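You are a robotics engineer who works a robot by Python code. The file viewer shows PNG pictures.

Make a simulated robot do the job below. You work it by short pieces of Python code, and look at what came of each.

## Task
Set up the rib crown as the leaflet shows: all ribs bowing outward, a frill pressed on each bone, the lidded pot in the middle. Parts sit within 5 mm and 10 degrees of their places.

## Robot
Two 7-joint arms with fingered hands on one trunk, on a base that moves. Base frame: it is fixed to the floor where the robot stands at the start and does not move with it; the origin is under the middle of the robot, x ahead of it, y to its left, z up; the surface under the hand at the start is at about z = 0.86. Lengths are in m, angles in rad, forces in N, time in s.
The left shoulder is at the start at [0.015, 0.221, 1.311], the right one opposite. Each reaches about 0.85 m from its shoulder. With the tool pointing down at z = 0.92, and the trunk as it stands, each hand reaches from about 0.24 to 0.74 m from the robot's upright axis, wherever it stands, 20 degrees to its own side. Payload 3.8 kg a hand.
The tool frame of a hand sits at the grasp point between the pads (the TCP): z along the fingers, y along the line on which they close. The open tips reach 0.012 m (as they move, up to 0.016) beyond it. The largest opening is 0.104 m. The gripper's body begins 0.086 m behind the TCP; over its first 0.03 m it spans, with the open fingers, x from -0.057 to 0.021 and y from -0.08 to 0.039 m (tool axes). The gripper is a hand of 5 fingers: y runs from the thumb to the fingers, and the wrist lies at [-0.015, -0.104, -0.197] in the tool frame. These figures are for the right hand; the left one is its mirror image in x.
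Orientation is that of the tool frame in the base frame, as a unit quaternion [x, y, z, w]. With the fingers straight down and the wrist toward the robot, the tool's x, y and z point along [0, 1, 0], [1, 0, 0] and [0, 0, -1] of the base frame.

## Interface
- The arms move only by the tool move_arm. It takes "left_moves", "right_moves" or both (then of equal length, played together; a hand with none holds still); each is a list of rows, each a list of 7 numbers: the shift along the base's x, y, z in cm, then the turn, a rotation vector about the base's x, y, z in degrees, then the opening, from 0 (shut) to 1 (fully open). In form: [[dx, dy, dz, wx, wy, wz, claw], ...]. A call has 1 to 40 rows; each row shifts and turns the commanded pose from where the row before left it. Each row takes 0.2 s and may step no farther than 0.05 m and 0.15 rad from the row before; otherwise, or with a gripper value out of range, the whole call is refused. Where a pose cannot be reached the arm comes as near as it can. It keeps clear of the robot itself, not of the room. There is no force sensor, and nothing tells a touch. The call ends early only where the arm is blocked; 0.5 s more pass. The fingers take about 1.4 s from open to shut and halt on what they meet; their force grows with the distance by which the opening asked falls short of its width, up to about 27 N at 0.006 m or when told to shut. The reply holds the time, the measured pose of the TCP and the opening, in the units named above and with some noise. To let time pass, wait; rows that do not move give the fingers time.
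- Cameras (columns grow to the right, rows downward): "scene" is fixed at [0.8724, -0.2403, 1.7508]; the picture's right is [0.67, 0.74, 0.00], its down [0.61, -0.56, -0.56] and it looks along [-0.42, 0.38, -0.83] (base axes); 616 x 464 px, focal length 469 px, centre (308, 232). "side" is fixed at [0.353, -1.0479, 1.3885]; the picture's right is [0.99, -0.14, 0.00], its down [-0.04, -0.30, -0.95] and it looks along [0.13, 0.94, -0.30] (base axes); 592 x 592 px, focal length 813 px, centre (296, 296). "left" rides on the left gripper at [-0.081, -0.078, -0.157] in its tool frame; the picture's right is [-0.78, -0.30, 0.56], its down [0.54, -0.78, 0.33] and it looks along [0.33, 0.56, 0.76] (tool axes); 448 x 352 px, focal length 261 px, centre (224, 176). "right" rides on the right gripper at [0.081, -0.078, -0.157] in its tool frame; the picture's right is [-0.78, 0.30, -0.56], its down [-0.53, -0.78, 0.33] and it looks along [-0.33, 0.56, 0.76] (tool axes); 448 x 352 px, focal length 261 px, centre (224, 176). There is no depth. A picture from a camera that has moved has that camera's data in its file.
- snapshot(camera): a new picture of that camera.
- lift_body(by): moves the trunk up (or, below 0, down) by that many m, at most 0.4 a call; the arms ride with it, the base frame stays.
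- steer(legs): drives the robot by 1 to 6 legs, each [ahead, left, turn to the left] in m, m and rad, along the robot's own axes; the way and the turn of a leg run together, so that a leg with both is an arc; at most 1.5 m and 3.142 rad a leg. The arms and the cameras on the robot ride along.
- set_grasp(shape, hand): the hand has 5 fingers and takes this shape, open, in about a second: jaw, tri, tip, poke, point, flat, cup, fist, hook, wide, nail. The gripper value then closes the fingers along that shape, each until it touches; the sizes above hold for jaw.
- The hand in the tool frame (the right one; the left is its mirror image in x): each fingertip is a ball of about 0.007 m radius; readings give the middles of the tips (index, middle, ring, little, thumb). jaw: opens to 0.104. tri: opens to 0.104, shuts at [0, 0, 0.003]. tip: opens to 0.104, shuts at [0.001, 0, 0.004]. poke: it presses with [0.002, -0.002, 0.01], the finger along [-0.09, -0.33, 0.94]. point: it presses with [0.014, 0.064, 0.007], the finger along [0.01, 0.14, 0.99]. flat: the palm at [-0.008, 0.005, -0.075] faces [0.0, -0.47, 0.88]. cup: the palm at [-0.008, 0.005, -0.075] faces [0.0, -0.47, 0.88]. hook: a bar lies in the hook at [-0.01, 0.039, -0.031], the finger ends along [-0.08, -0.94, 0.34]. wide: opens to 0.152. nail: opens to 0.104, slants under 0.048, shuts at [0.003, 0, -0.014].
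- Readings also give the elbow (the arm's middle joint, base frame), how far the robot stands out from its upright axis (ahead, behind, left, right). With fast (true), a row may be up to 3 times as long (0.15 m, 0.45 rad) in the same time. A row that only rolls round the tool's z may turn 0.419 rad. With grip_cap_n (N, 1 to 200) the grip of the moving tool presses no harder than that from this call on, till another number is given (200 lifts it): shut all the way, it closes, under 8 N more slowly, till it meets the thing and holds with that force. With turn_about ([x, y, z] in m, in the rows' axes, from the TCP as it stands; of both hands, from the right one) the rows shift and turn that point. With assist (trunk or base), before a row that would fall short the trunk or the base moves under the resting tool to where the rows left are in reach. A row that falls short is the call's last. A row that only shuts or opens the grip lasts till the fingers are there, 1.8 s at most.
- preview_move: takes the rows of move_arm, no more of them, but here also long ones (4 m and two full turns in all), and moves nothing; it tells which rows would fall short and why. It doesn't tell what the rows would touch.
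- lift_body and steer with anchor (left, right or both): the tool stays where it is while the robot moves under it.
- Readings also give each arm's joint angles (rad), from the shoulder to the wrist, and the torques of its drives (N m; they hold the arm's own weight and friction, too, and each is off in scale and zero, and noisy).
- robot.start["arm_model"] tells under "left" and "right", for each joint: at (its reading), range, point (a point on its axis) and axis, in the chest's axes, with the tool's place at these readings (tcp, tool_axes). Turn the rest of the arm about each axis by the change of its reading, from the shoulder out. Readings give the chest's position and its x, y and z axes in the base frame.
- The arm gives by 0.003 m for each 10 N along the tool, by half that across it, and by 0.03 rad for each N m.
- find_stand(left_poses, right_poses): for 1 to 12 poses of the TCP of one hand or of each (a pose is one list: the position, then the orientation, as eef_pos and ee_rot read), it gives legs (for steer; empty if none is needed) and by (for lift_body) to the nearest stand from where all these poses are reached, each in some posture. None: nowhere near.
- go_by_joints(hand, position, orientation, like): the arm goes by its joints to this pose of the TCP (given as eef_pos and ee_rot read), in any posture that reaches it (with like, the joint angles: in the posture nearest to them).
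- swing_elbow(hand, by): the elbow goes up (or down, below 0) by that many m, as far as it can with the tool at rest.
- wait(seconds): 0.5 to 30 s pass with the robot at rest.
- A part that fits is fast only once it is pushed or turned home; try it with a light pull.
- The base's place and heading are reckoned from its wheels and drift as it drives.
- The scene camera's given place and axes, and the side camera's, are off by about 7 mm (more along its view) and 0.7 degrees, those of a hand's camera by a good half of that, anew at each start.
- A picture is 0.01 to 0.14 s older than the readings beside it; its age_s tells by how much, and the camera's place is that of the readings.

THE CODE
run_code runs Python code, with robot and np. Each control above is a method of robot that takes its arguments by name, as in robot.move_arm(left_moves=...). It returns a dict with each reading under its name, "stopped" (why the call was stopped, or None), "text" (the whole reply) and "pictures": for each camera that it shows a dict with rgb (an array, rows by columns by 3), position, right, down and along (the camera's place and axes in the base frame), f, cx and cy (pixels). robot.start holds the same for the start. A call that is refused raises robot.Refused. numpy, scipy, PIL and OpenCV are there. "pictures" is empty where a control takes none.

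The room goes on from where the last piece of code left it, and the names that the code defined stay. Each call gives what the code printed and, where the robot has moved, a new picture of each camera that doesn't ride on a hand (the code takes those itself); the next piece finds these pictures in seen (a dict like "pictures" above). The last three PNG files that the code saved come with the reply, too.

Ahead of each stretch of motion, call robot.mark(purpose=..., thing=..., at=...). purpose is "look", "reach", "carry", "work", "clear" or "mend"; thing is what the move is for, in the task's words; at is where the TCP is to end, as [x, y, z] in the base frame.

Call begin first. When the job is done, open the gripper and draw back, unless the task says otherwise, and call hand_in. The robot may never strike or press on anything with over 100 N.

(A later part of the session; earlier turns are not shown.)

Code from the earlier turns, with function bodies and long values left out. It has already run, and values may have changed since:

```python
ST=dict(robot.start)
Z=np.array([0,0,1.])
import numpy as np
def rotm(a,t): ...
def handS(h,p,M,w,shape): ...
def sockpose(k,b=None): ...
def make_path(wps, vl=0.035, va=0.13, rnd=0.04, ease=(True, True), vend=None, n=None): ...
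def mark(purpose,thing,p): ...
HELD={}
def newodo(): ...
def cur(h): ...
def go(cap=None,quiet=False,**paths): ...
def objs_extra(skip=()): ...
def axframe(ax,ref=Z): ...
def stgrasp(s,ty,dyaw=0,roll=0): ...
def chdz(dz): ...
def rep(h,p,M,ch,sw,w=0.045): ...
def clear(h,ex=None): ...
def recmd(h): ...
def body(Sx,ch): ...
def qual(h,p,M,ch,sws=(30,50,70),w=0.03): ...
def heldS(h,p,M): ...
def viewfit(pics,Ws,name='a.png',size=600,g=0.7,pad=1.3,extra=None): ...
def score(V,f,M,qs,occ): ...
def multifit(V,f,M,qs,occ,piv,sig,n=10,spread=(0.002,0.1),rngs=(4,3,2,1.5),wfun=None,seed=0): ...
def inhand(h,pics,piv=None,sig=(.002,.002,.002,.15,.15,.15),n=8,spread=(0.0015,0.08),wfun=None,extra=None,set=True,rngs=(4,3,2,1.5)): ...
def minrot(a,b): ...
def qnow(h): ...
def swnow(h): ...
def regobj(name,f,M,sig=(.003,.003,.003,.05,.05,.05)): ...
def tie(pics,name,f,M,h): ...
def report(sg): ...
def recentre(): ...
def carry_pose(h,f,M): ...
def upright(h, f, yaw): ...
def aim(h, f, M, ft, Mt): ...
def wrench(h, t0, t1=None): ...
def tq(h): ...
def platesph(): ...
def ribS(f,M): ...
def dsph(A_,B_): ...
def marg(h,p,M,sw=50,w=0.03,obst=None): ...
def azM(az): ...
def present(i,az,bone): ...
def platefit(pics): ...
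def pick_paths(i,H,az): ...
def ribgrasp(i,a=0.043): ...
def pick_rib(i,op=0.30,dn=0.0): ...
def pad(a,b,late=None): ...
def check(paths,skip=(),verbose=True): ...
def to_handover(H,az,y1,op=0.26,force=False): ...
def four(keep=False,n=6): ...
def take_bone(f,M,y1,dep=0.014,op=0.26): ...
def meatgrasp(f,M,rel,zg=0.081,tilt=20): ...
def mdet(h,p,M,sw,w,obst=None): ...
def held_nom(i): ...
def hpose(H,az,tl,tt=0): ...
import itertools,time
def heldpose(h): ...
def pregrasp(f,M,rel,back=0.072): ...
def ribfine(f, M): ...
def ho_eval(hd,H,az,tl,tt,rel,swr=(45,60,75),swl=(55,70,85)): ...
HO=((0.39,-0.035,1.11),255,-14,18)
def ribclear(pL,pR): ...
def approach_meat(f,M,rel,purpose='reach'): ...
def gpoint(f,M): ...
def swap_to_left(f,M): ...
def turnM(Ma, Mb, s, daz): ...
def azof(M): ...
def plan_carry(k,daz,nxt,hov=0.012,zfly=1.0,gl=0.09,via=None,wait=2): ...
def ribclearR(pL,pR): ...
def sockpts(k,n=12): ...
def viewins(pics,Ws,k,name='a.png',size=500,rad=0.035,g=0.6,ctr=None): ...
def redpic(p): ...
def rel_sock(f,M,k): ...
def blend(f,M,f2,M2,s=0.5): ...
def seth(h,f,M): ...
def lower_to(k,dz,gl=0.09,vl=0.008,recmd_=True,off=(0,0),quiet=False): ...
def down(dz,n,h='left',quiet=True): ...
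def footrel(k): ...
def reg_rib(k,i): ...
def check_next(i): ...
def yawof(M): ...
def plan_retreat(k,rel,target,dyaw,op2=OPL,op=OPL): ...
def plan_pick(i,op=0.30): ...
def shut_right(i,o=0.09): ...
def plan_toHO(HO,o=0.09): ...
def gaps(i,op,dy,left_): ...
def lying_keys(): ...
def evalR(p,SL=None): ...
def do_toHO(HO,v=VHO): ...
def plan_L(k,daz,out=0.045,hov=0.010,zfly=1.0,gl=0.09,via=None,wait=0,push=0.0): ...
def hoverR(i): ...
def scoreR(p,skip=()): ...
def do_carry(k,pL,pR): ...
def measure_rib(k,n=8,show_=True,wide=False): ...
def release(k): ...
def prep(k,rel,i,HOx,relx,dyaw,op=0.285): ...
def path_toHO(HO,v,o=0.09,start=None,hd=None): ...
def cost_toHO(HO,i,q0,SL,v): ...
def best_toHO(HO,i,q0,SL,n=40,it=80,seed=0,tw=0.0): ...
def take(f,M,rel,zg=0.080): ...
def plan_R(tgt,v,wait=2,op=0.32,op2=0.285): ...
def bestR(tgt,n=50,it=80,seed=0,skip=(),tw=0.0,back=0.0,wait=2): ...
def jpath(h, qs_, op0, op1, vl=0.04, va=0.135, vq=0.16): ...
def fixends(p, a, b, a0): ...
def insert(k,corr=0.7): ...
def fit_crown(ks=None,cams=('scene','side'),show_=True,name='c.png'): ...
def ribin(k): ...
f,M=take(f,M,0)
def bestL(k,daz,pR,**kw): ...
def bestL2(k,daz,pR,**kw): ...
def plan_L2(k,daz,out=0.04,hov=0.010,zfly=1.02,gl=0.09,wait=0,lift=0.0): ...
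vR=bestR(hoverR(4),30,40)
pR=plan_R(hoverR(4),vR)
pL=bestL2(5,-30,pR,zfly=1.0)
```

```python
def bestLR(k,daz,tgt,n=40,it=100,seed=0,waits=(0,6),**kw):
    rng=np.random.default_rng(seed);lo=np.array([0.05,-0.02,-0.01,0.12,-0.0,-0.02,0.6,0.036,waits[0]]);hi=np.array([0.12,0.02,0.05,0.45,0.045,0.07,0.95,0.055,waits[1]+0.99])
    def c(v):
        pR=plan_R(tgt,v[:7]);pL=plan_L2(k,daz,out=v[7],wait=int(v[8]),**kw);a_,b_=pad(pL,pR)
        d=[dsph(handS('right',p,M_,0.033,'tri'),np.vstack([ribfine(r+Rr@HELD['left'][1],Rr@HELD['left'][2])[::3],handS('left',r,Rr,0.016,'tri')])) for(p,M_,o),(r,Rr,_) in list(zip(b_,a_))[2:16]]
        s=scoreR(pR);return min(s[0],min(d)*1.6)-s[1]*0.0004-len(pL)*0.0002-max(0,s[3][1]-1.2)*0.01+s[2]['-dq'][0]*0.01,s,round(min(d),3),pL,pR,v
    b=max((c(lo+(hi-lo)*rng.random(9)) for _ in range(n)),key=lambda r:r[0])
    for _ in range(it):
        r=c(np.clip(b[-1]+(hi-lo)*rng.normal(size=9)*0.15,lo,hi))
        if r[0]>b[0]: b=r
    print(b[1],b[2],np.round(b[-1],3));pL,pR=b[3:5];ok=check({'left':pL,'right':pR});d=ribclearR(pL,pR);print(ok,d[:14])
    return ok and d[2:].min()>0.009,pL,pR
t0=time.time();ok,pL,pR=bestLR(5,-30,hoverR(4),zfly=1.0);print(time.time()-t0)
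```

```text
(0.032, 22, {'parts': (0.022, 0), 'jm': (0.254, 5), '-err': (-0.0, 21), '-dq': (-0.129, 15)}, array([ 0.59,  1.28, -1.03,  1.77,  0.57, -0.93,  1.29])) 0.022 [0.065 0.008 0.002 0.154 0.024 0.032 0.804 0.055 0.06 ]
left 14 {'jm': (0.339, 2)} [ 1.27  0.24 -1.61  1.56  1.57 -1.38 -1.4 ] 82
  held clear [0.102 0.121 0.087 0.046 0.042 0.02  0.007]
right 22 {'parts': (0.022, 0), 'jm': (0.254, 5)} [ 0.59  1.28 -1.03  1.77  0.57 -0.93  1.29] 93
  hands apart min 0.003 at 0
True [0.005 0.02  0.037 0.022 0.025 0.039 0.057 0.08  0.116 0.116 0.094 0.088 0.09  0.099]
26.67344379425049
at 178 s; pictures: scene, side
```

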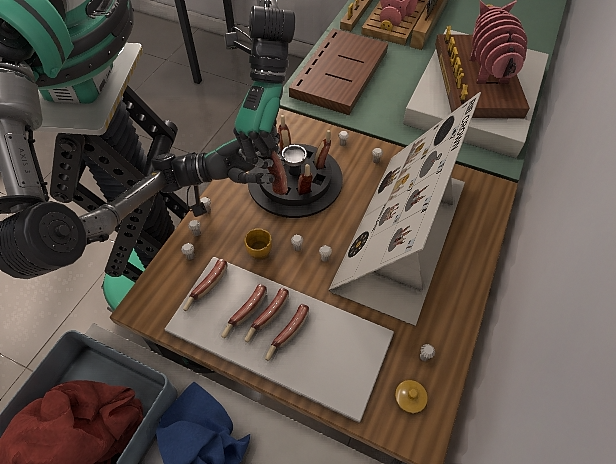

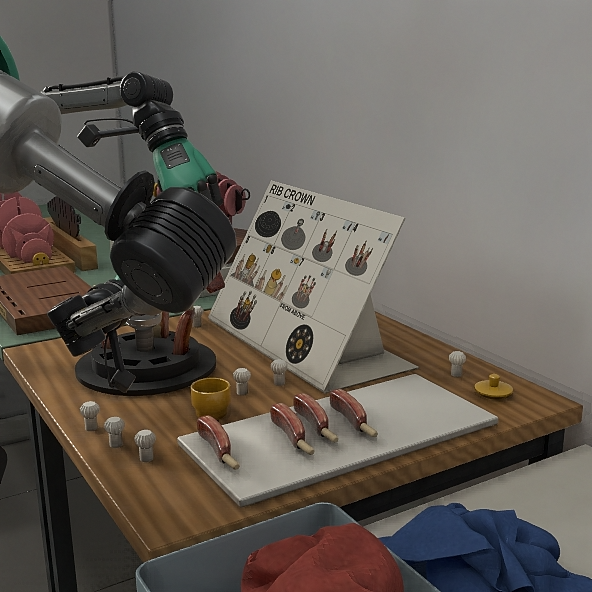

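```python
do_carry(5,pL,pR);f,M,pics=measure_rib(5,12,wide=True)
```

```text
0.0134 [[-0.0086, 0.014, 0.0048], [0.008, 0.0141, 0.0046], [0.0245, -0.0037, -0.0647], [0.0369, -0.0051, -0.0705], [0.0004, -0.0143, 0.0025]]
left t 184.0 ntz [0.3034 0.0743 0.9933] w 0.0134 q [ 1.32  0.23 -1.66  1.56  1.61 -1.35 -1.4 ] sw 85 chest z 1.3463
   err mm [ 0.6 -0.5  0.2] deg [-0.08  0.05 -0.12]
right t 184.0 ntz [ 0.5323 -0.2283  0.9483] w 0.0312 q [ 0.59  1.29 -1.02  1.77  0.57 -0.92  1.28] sw 93 chest z 1.3463
   err mm [ 0.9 -0.6  1.7] deg [ 0.27 -0.24  0.12]
0.0134 [[-0.0086, 0.014, 0.0048], [0.008, 0.0141, 0.0046], [0.0245, -0.0037, -0.0647], [0.0369, -0.0051, -0.0705], [-0.0013, -0.0144, 0.0032]]
in left origin [ 1.5 17.1 84.3] axis [-0.025 -0.341 -0.94 ] [('left', 84, 0.37), ('scene', 46, 0.31), ('side', 94, 0.39)] [0.4 0.3 0.4] [0.3 0.4 1.4] [0.58, 0.58, 0.58, 0.57, 0.57]
in left origin [-2.2 16.6 83.8] axis [ 0.007 -0.339 -0.941] [('left', 104, 0.43), ('scene', 38, 0.37), ('side', 56, 0.23)] [0.3 0.3 0.4] [0.3 0.4 1.3] [0.5, 0.5, 0.49, 0.49, 0.49]
foot rel socket (out,tan,up) mm [ 0.9  2.2 11.9] turn deg [ 2.4 -0.   5.5]
foot rel socket (out,tan,up) mm [ 0.6 -1.5 12.5] turn deg [0.6 0.1 6.9]
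at 184 s; pictures: scene, side, a.png
```

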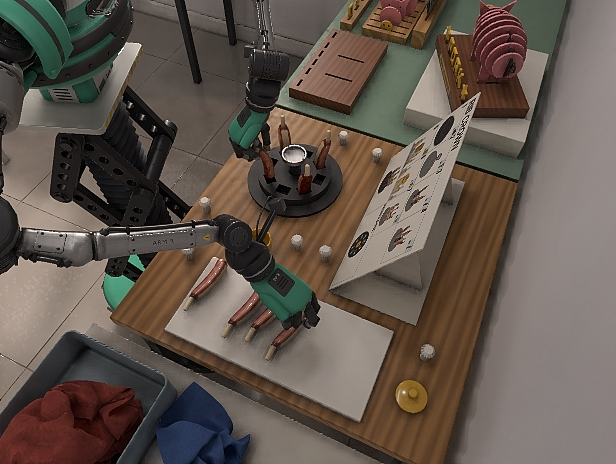

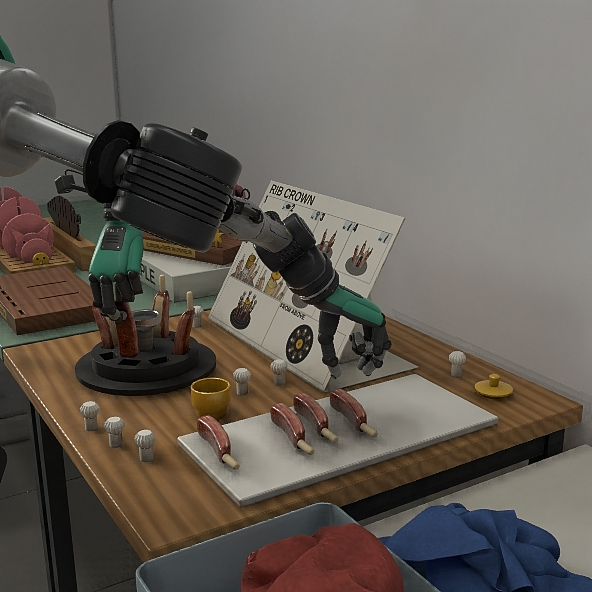

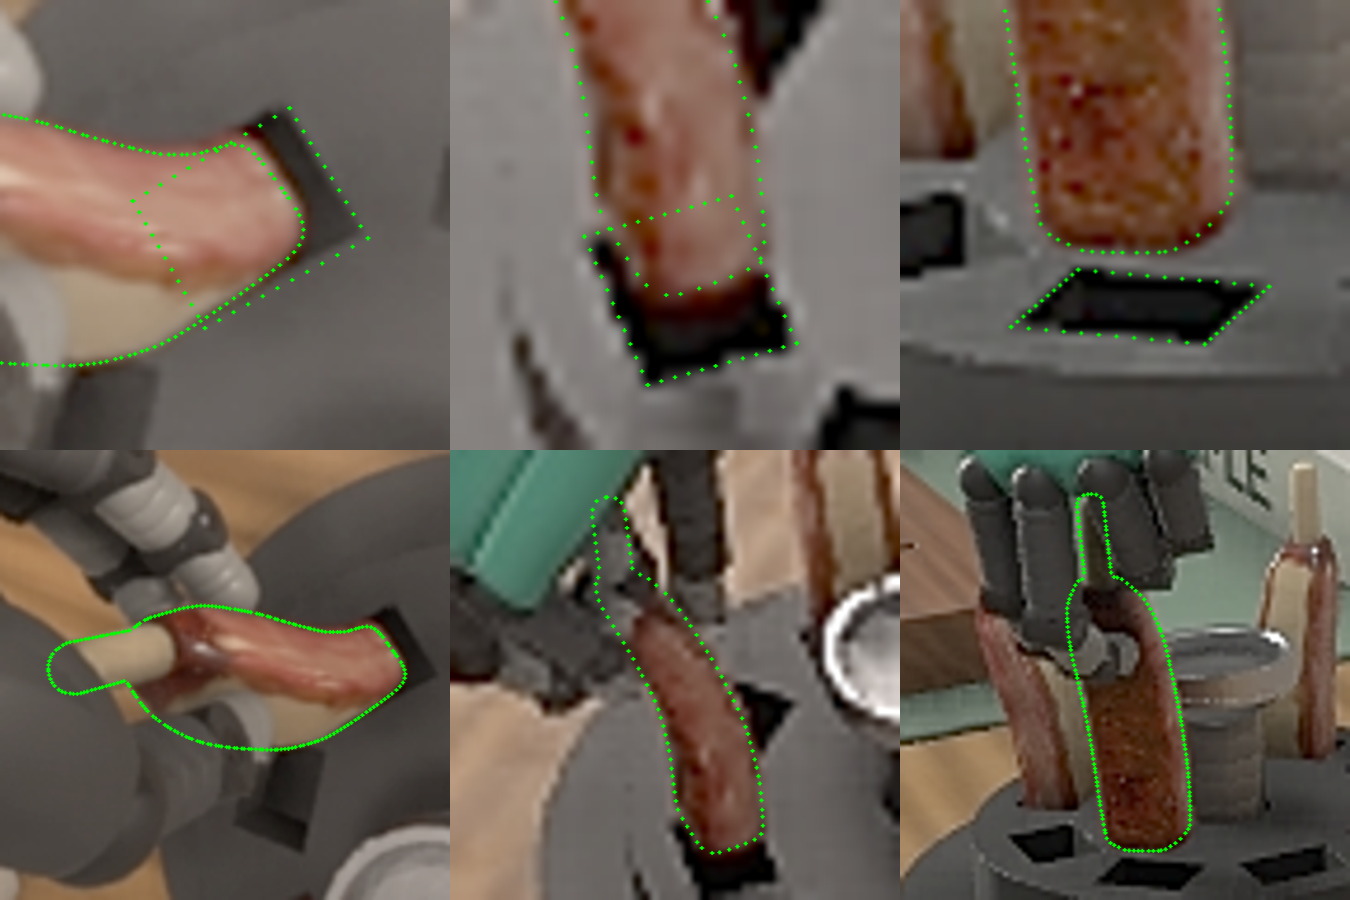

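```python
def nudge(k,d=(0,0,0),yaw=0):
    f,M=heldpose('left');Ms=sockpose(k)[1];seth('left',f+Ms@np.array(d)/1000,rotm(Z,np.radians(yaw))@M)
nudge(5,(0,0.7,0),-2)
lower_to(5,0.003);f,M,pics=measure_rib(5);print(ST['left_fingertips'])
```

```text
left t 184.9 ntz [0.3039 0.0753 0.9846] w 0.0134 q [ 1.31  0.19 -1.67  1.51  1.62 -1.38 -1.47] sw 85 chest z 1.3463
   err mm [-0.2  0.4  0.4] deg [-0.02 -0.13  0.15]
in left origin [ 1.2 15.9 85.9] axis [-0.001 -0.339 -0.941] [('left', 95, 0.36), ('scene', 47, 0.26), ('side', 94, 0.35)] [0.3 0.4 0.4] [0.4 0.3 1.2] [0.65, 0.65, 0.65, 0.65, 0.64]
in left origin [ 0.7 15.6 85.9] axis [-0.005 -0.337 -0.942] [('left', 90, 0.46), ('scene', 45, 0.27), ('side', 88, 0.57)] [0.4 0.4 0.4] [0.4 0.4 1.4] [0.52, 0.52, 0.52, 0.52, 0.52]
foot rel socket (out,tan,up) mm [-1.9 -0.   2.1] turn deg [-0.6  0.3  5.3]
foot rel socket (out,tan,up) mm [-2.2 -0.4  2.2] turn deg [-0.4  0.4  6.7]
[[-0.0086, 0.014, 0.0048], [0.008, 0.0141, 0.0046], [0.0245, -0.0037, -0.0647], [0.0369, -0.0051, -0.0705], [-0.0013, -0.0144, 0.0032]]
at 185 s; pictures: scene, side, a.png
```

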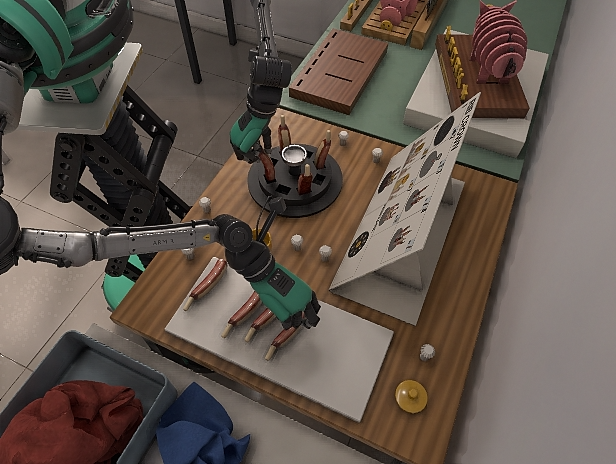

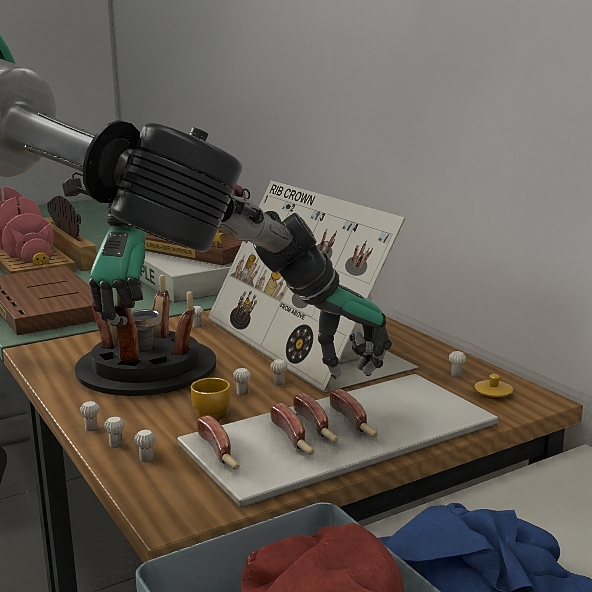

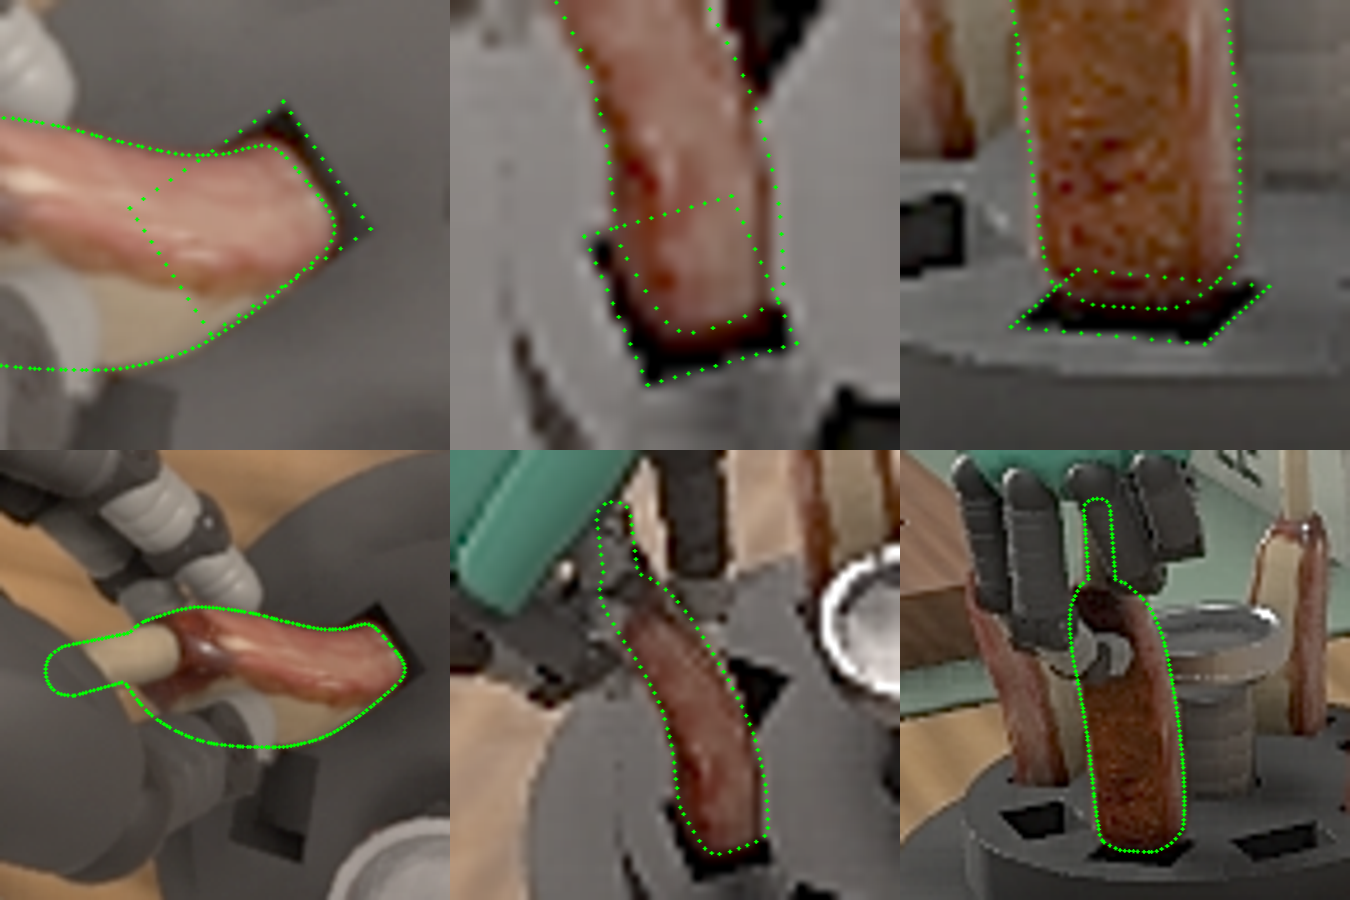

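```python
def insert(k,corr=0.7,dyaw=0):
    fs,Ms=sockpose(k);e=footrel(k)/1000;x,M_,o=cur('left');sh=-Ms[:,:2]@e[:2]*corr;t0=tq('left');d1=e[2]+0.007
    if dyaw:
        f_=heldpose('left')[0];Rz=rotm(Z,np.radians(dyaw));sh=sh+(Rz@(x-f_)-(x-f_));M_=Rz@M_
    go(left=[(x+sh*a-Z*d1*b,M_,o) for a,b in((1,0.12),(1,0.5),(1,1))],quiet=True);w=wrench('left',t0);print(footrel(k),w)
    if w[0][2]<-3.5: print('resistance');return False
    down(footrel(k)[2]/1000+0.028,4);w=wrench('left',t0);print(footrel(k),w,ST['left_fingertips'])
    return footrel(k)[2]<-21
if insert(5,0.7,-1.5):
    f,M,pics=measure_rib(5,4)
    if footrel(5)[2]<-20: release(5);check_next(4)
else: f,M,pics=measure_rib(5)
```

```text
[ 0.9 -0.1 -5.9] (array([ 0.3, -0.2,  0. ]), array([0.1 , 0.03, 0.02]))
[ -0.    1.5 -26.5] (array([-1.4,  0.3, -3.3]), array([-0.1 , -0.48,  0.05])) [[-0.0084, 0.0139, 0.0038], [0.0079, 0.0139, 0.0039], [0.0245, -0.0037, -0.0647], [0.0369, -0.0051, -0.0705], [-0.0013, -0.0144, 0.0032]]
in left origin [ 1.8 16.6 84.8] axis [-0.04  -0.348 -0.936] [('left', 48, 0.26), ('scene', 18, 0.19), ('side', 46, 0.17)] [0.4 0.5 1.2] [0.9 0.7 1.9] [0.47, 0.47, 0.47, 0.47]
in left origin [ 1.1 16.  85.9] axis [-0.027 -0.333 -0.943] [('left', 45, 0.29), ('scene', 19, 0.15), ('side', 42, 0.27)] [0.5 0.5 1.1] [0.9 0.8 1.9] [0.42, 0.42, 0.42, 0.41]
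foot rel socket (out,tan,up) mm [  1.2   2.2 -25.8] turn deg [ 1.5 -0.6  8.7]
foot rel socket (out,tan,up) mm [  0.2   1.6 -26.7] turn deg [ 0.9  0.5 10.2]
right 187.6 93 med 0.39 | scene 187.6 40 med 0.18 | 
rib 4 moved [-1.2 -0.3 11.3] [0.3 0.3 3.6]
at 188 s; pictures: scene, side, a.png, b.png
```

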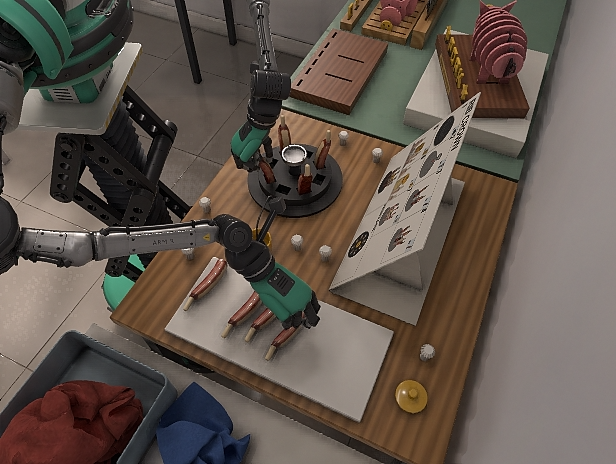

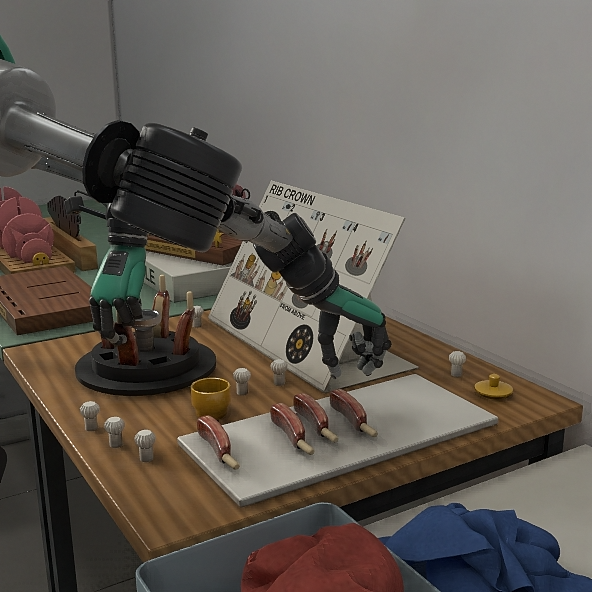

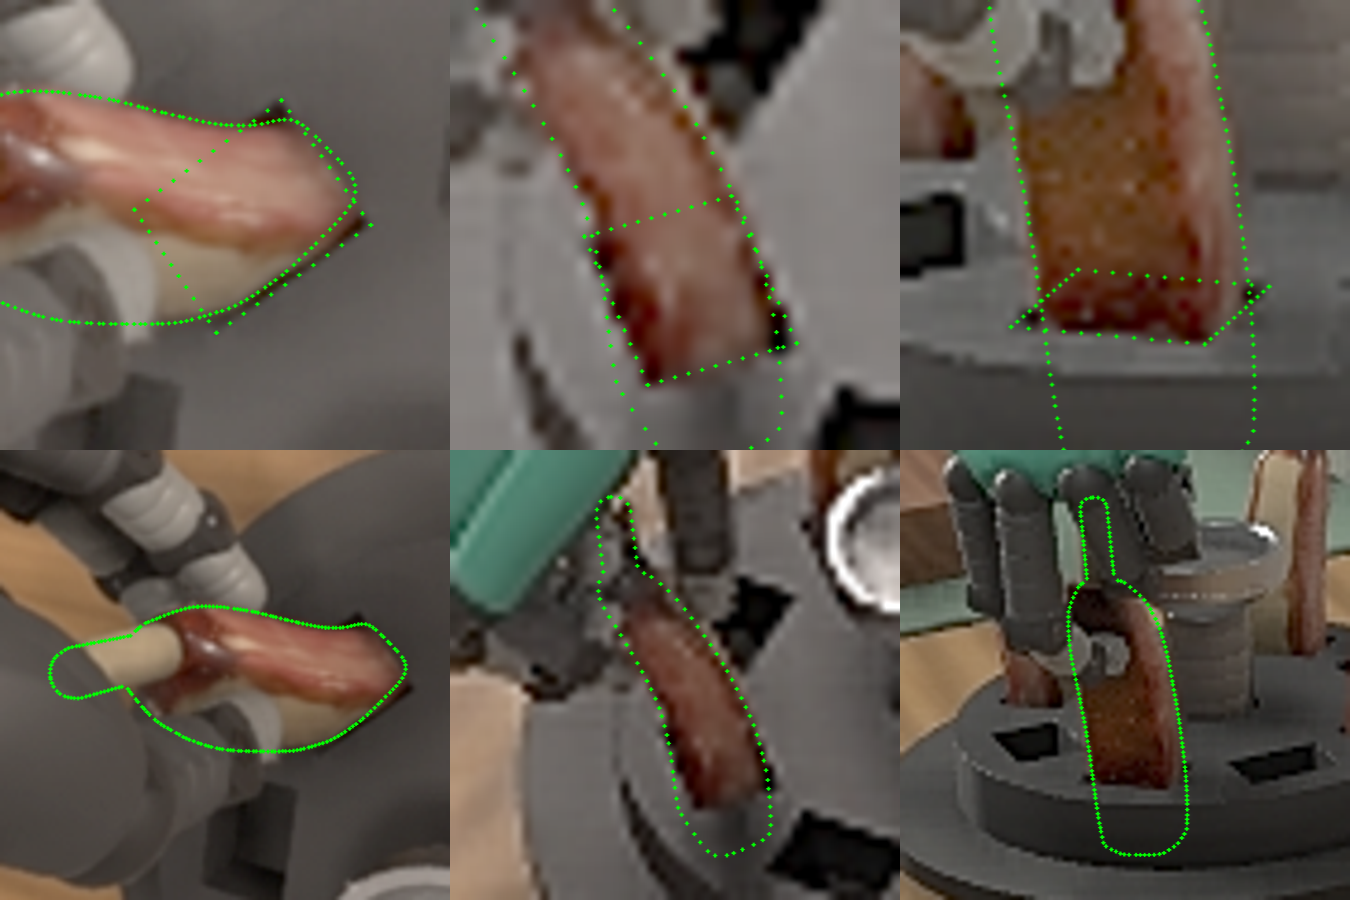

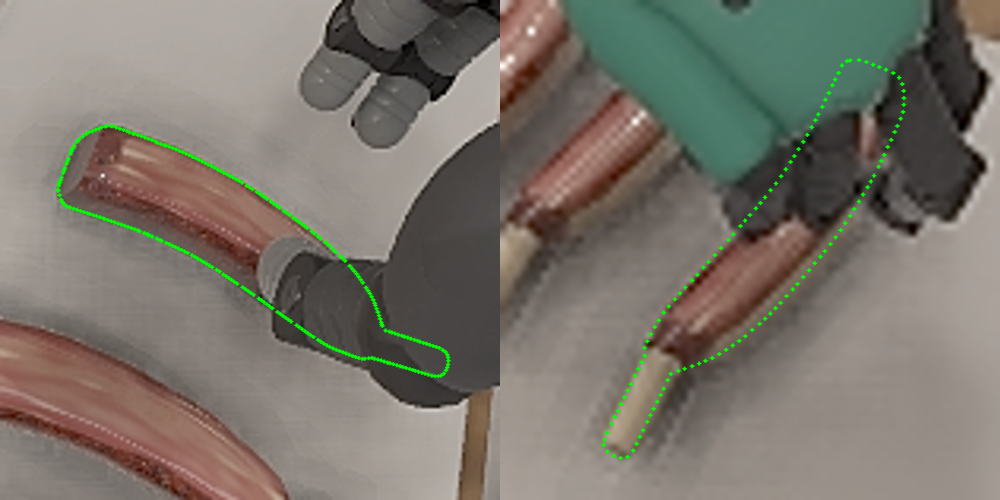

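```python
def ribin(k):
    c,Ms=sockpose(k);return c-Z*0.025,Ms
ok,pL,pR,vH=prep(5,0,4,HO,0,30,op=0.30);print(ok)
if ok:
    mark('reach','rib',pR[-1][0]);go(left=pL,right=pR);shut_right(4)
    ps=fit_crown()
    f,M=do_toHO(HO,vH)
```

```text
to neighbours 0.0093
left to its rib [0.01  0.015 0.023 0.044 0.074 0.107] gaps (5.0, [9.7])
left 11 {'parts': (0.021, 0), 'jm': (0.556, 3)} [ 1.48  0.16 -1.37  1.59  1.64 -1.15 -0.8 ] 79
right 11 {'table': (0.022, 10), 'jm': (0.736, 0)} [ 0.54  1.19 -1.06  1.65  0.47 -0.84  1.33] 93
  hands apart min 0.126 at 7
(0.018500000000000003, 0.041, np.float64(0.042), 21, {'table': (0.035, 0), 'parts': (0.024, 20), 'jm': (0.401, 20), '-err': (-0.0, 20), '-dq': (-0.131, 6)}, array([ 0.56,  1.02, -1.62,  2.11, -1.31, -1.34,  0.22])) [-0.01  0.05  0.21  0.02  0.01  0.88  0.04  0.01  0.    0.    0.  ]
True
left t 190.7 ntz [ 0.3673 -0.0307  1.1848] w 0.0434 q [ 1.49  0.16 -1.37  1.59  1.63 -1.16 -0.79] sw 79 chest z 1.3447
   err mm [-0.3 -0.8  1.9] deg [ 0.13 -0.18 -0.03]
right t 190.7 ntz [ 0.5318 -0.2267  0.8924] w 0.0315 q [ 0.53  1.19 -1.05  1.65  0.47 -0.85  1.32] sw 92 chest z 1.3447
   err mm [1.1 0.8 0.8] deg [-0.12  0.2  -0.52]
width 0.0179 [[0.0084, 0.0159, 0.0032], [-0.0087, 0.0163, 0.0029], [-0.025, -0.0073, -0.0611], [-0.0362, -0.0079, -0.0664], [0.0004, -0.0152, 0.0025]]
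1 foot [ -0.   -0.2 -27. ] turn [-0.8  0.1 -1.2] tip [ 21.6   1.2 103.4] sig z 1.2
7 foot [ -0.    0.3 -23.6] turn [-0.3 -0.3 -2.2] tip [ 20.7   0.2 106.9] sig z 0.8
3 foot [  0.2  -0.2 -24.9] turn [ 0.  -0.7 -2.7] tip [ 19.8  -1.2 105.8] sig z 0.5
5 foot [ -0.6   0.1 -23.9] turn [-0.7  0.5 -1.7] tip [ 21.8   1.1 106.3] sig z 0.7
right 21 {'table': (0.035, 0), 'parts': (0.022, 20), 'jm': (0.405, 20)} [ 0.55  1.02 -1.61  2.11 -1.32 -1.34  0.23] 79
  held clear [0.026 0.064 0.073 0.082 0.091 0.098 0.09  0.088 0.092 0.098 0.103]
  hands apart min 0.023 at 18
rib to left hand 0.024
right t 196.6 ntz [ 0.3959 -0.0349  1.0712] w 0.0165 q [ 0.58  1.01 -1.64  2.1  -1.32 -1.35  0.24] sw 80 chest z 1.3459
   err mm [-1.7  0.3  1.2] deg [ 0.34 -0.36  0.07]
in right origin [41.2 -2.5  4.7] axis [-0.987  0.155  0.032] [('right', 120, 0.4), ('left', 96, 0.34), ('scene', 113, 0.35), ('side', 0, 0)] [0.2 0.1 0.2] [0.3 0.2 0.7] [0.65, 0.64, 0.64, 0.63, 0.6]
[[0.008, 0.0154, 0.0034], [-0.0082, 0.0147, 0.0033], [-0.0248, -0.0043, -0.0655], [-0.0367, -0.006, -0.0707], [0.0004, -0.0152, 0.0025]]
at 197 s; pictures: scene, side, c.png, a.png
```

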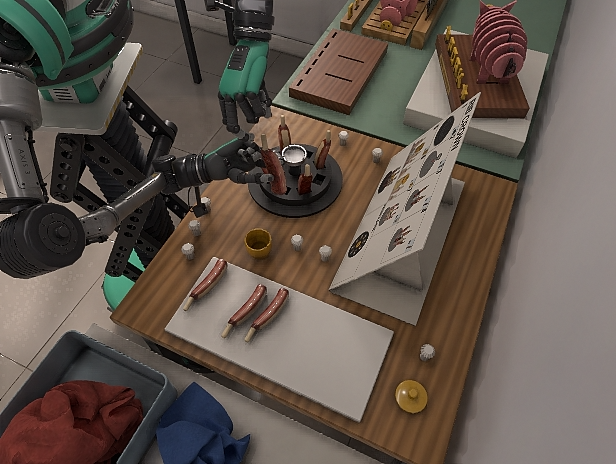

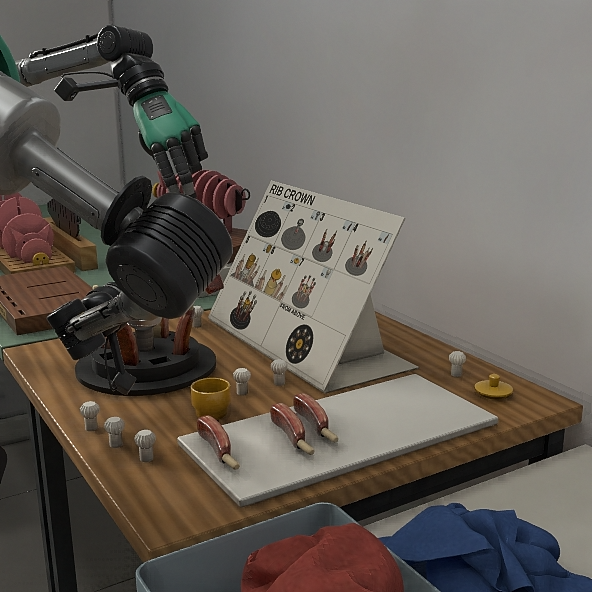

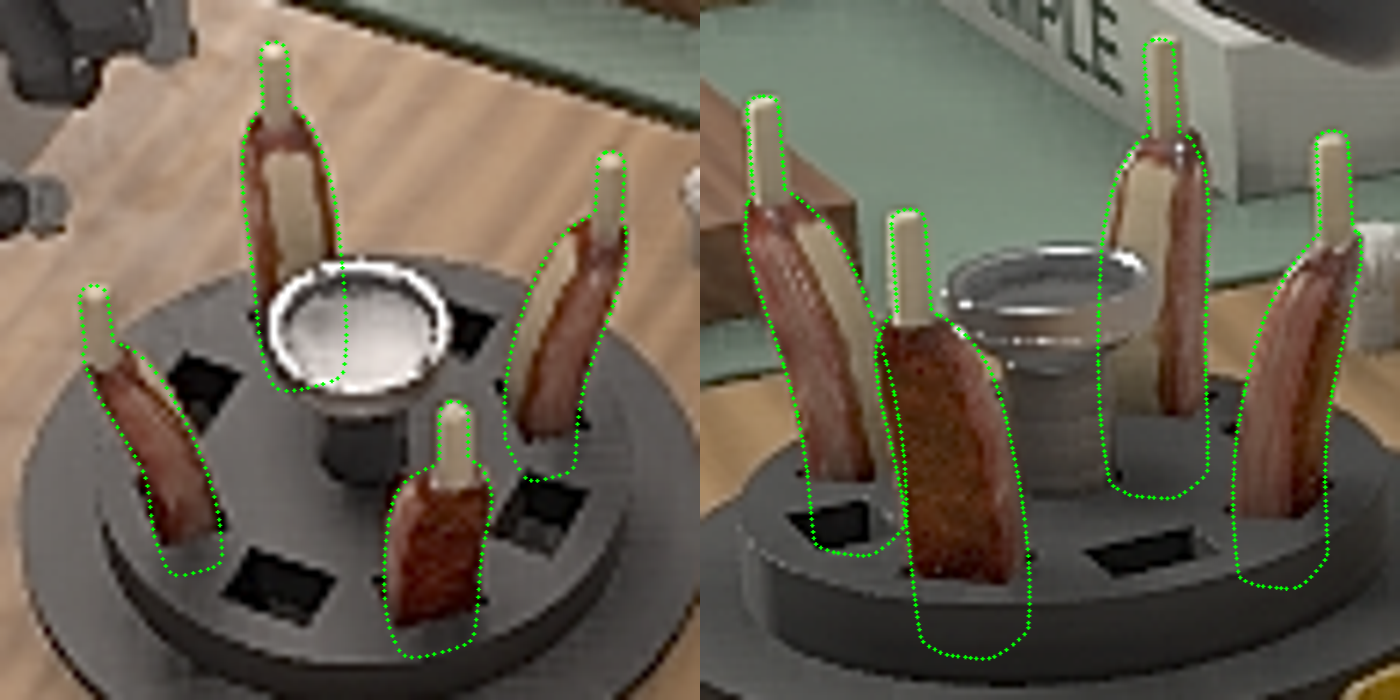

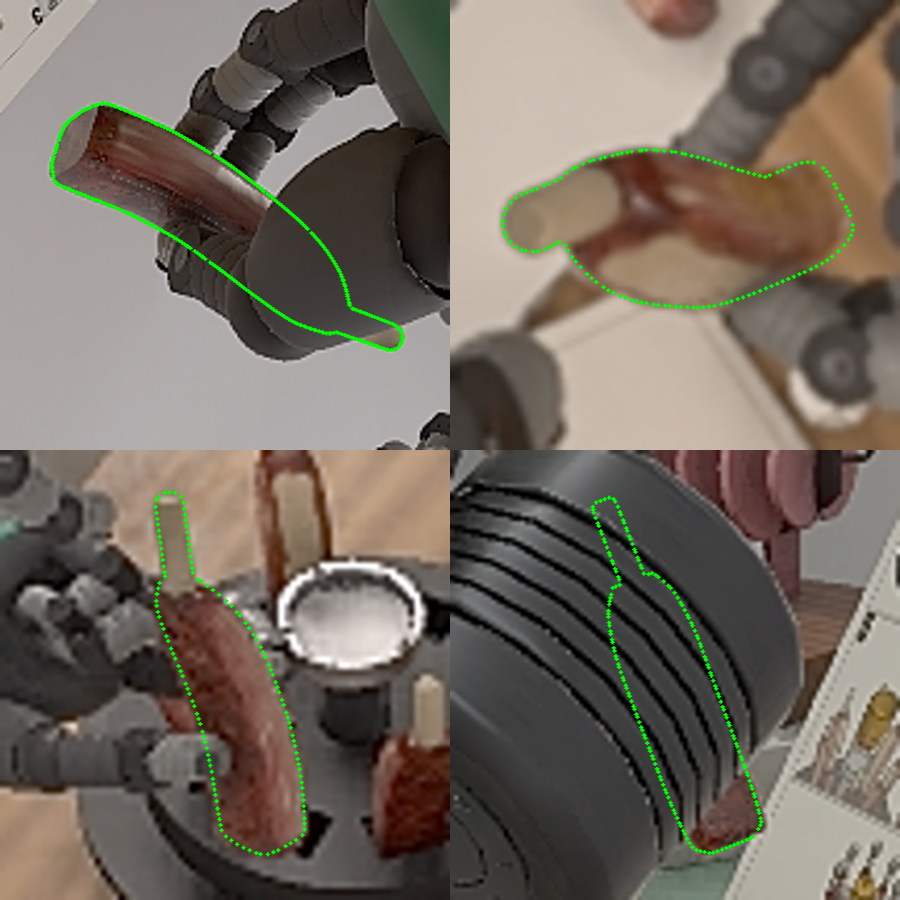

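```python
f,M=take(f,M,0,0.079)
ok,pL,pR=bestLR(2,195,hoverR(3),zfly=1.022,waits=(0,0))
```

```text
[0.0218 0.0144 0.0111 0.0098 0.0061 0.0041] right 0.021
in right origin [41.1 -2.4  5. ] axis [-0.987  0.159  0.019] [('right', 122, 0.29), ('left', 68, 0.29), ('scene', 49, 0.3)] [0.2 0.1 0.2] [0.3 0.4 0.7] [0.67, 0.67, 0.67, 0.5]
grasp point [-1.1 -0.7  1.8]
width 0.0155 [[-0.0073, 0.0145, 0.0041], [0.0085, 0.0137, 0.0027], [0.0245, -0.0069, -0.0597], [0.0362, -0.0072, -0.0656], [0.0005, -0.0143, 0.0019]]
in right origin [40.9 -2.9  5.2] axis [-0.985  0.174  0.015] [('right', 119, 0.29), ('left', 58, 0.38), ('scene', 52, 0.26), ('side', 0, 0)] [0.2 0.1 0.2] [0.3 0.4 0.7] [0.66, 0.66, 0.41, 0.38]
grasp point [-1.  -1.4  1.7]
(0.032, 22, {'parts': (0.022, 1), 'jm': (0.275, 10), '-err': (-0.0, 21), '-dq': (-0.133, 15)}, array([ 0.43,  1.35, -0.95,  1.97,  0.46, -1.  ,  1.45])) 0.022 [ 0.05  -0.003  0.009  0.173  0.036  0.024  0.805  0.055  0.   ]
left 33 {'parts': (0.032, 32), 'jm': (0.266, 27)} [ 1.31  0.45 -1.64  1.6   1.12 -1.6   2.44] 86
  held clear [0.103 0.122 0.11  0.088 0.066 0.046 0.03  0.022 0.025 0.036 0.042 0.038 0.039 0.046 0.028 0.019 0.002]
right 22 {'parts': (0.022, 1), 'jm': (0.275, 10)} [ 0.43  1.35 -0.95  1.97  0.46 -1.    1.45] 94
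  hands apart min 0.001 at 0
True [0.003 0.017 0.034 0.028 0.022 0.031 0.03  0.035 0.049 0.056 0.064 0.078 0.097 0.101]
at 199 s; pictures: scene, side, a.png
```

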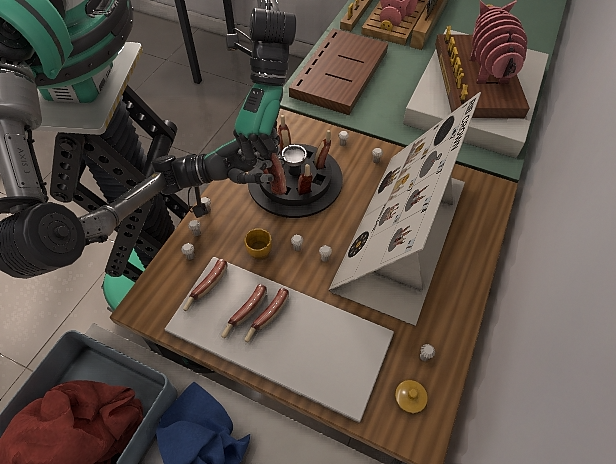

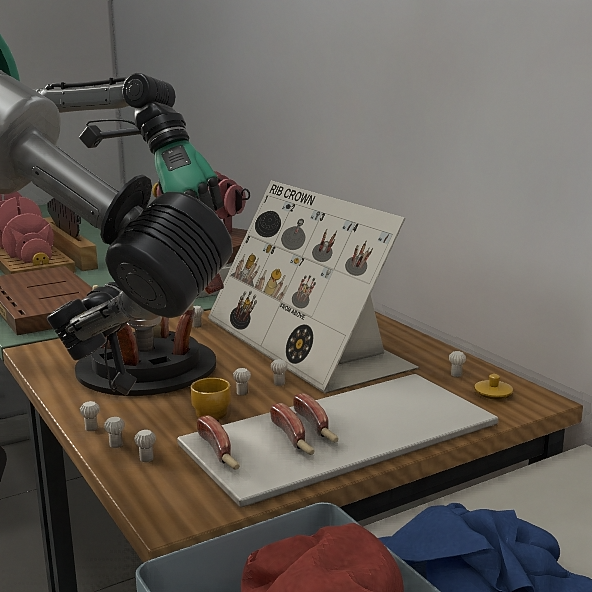

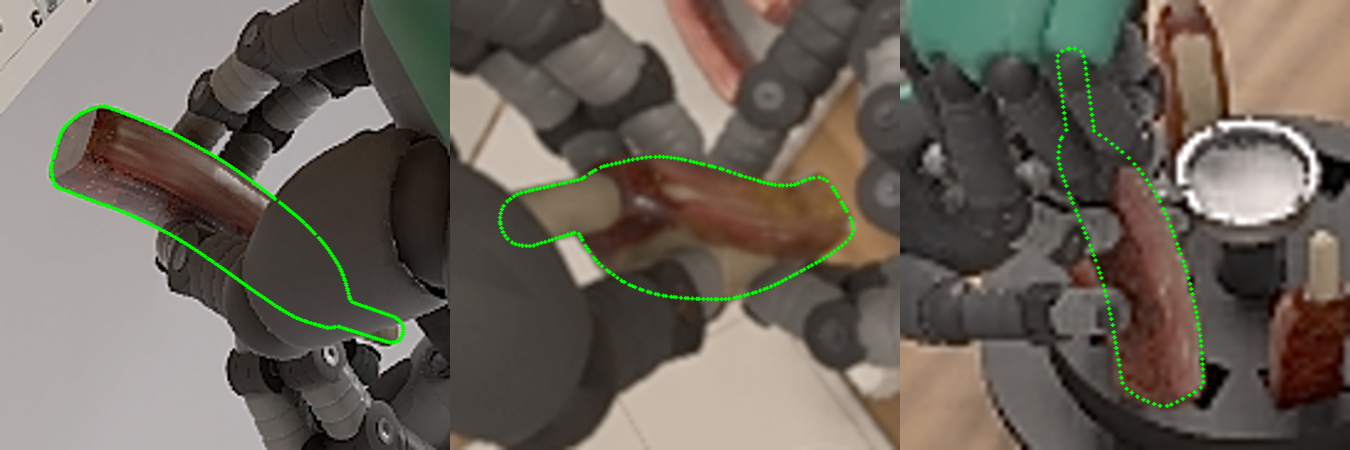

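```python
do_carry(2,pL,pR);f,M,pics=measure_rib(2,12,wide=True)
```

```text
0.0143 [[-0.0085, 0.014, 0.0038], [0.01, 0.0127, 0.0027], [0.0255, -0.0052, -0.065], [0.0371, -0.0049, -0.0698], [0.0005, -0.0143, 0.0019]]
left t 207.9 ntz [0.3563 0.2102 0.9868] w 0.0143 q [ 1.38  0.45 -1.72  1.61  1.19 -1.55  2.46] sw 91 chest z 1.3456
   err mm [-0.1  2.9 -1.6] deg [-0.02  0.09 -0.1 ]
right t 207.9 ntz [ 0.4774 -0.212   0.9459] w 0.0307 q [ 0.43  1.35 -0.95  1.98  0.46 -1.01  1.45] sw 94 chest z 1.3456
   err mm [-1.2  0.2 -0.7] deg [-0.1  -0.06 -0.32]
0.0143 [[-0.0087, 0.0131, 0.003], [0.0079, 0.0124, 0.003], [0.0255, -0.0052, -0.065], [0.0371, -0.0049, -0.0698], [-0.0016, -0.0155, 0.0016]]
in left origin [ 2.6 13.5 84. ] axis [-0.028 -0.348 -0.937] [('left', 98, 0.32), ('scene', 58, 0.3), ('side', 46, 0.13)] [0.2 0.2 0.6] [0.2 0.4 1.3] [0.66, 0.66, 0.65, 0.65, 0.65]
in left origin [ 2.1 12.8 82.6] axis [-0.024 -0.342 -0.939] [('left', 95, 0.27), ('scene', 54, 0.35), ('side', 46, 0.1)] [0.2 0.2 0.7] [0.2 0.4 1.4] [0.61, 0.61, 0.6, 0.6, 0.6]
foot rel socket (out,tan,up) mm [-0.5  1.9  7.1] turn deg [ 0.6  0.7 10.4]
foot rel socket (out,tan,up) mm [-0.6  1.4  8.7] turn deg [ 0.4  1.1 12.7]
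at 208 s; pictures: scene, side, a.png
```

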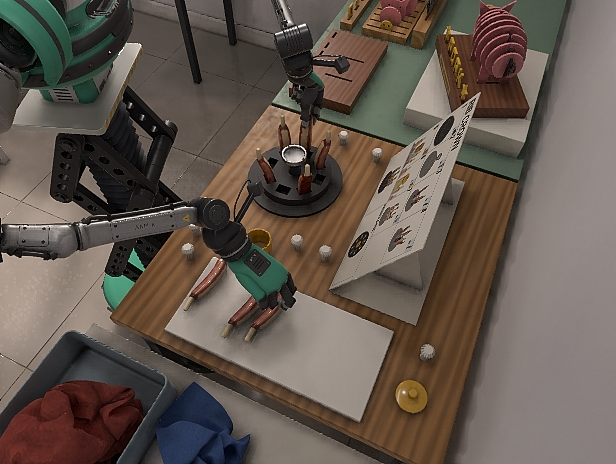

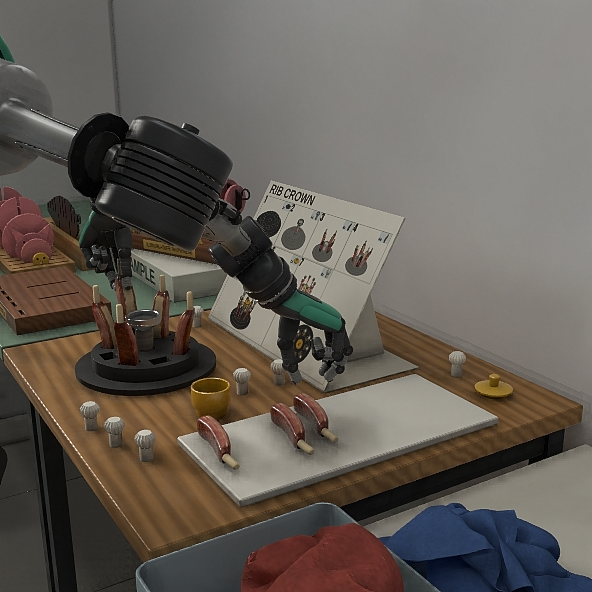

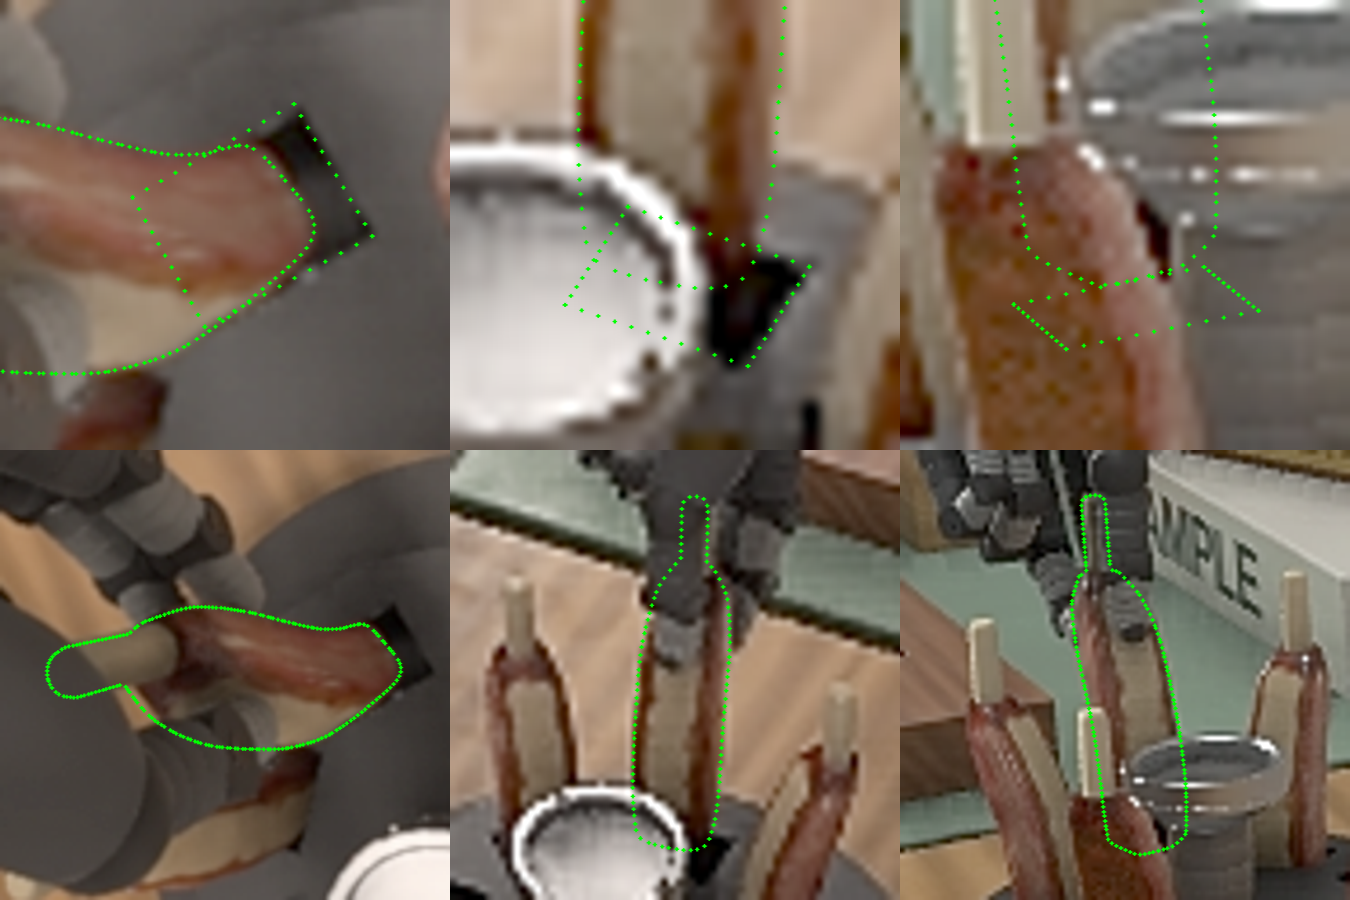

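```python
nudge(2,(0,0,0),-4.5)
lower_to(2,0.003);f,M,pics=measure_rib(2);print(ST['left_fingertips'])
```

```text
left t 209.1 ntz [0.3595 0.2074 0.9832] w 0.0142 q [ 1.38  0.44 -1.74  1.61  1.14 -1.52  2.37] sw 91 chest z 1.3456
   err mm [ 0.2 -2.   0.8] deg [ 0.26 -0.29  0.33]
in left origin [ 2.9 12.6 80.6] axis [-0.035 -0.361 -0.932] [('left', 99, 0.34), ('scene', 52, 0.33), ('side', 34, 0.32)] [0.3 0.2 0.8] [0.2 0.4 1.2] [0.62, 0.61, 0.61, 0.61, 0.6]
in left origin [ 2.  14.4 79.4] axis [ 0.007 -0.37  -0.929] [('left', 89, 0.27), ('scene', 55, 0.28), ('side', 35, 0.13)] [0.2 0.3 0.8] [0.3 0.4 2. ] [0.63, 0.57, 0.56, 0.56, 0.56]
foot rel socket (out,tan,up) mm [-1.2 -0.2  6.7] turn deg [ 0.  -1.2  1.6]
foot rel socket (out,tan,up) mm [ 0.7 -1.2  7.2] turn deg [ -2.3  -1.7 -10.1]
[[-0.0087, 0.0131, 0.003], [0.0082, 0.0116, 0.0024], [0.0255, -0.0052, -0.065], [0.0371, -0.0049, -0.0698], [-0.0016, -0.0155, 0.0016]]
at 209 s; pictures: scene, side, a.png
```

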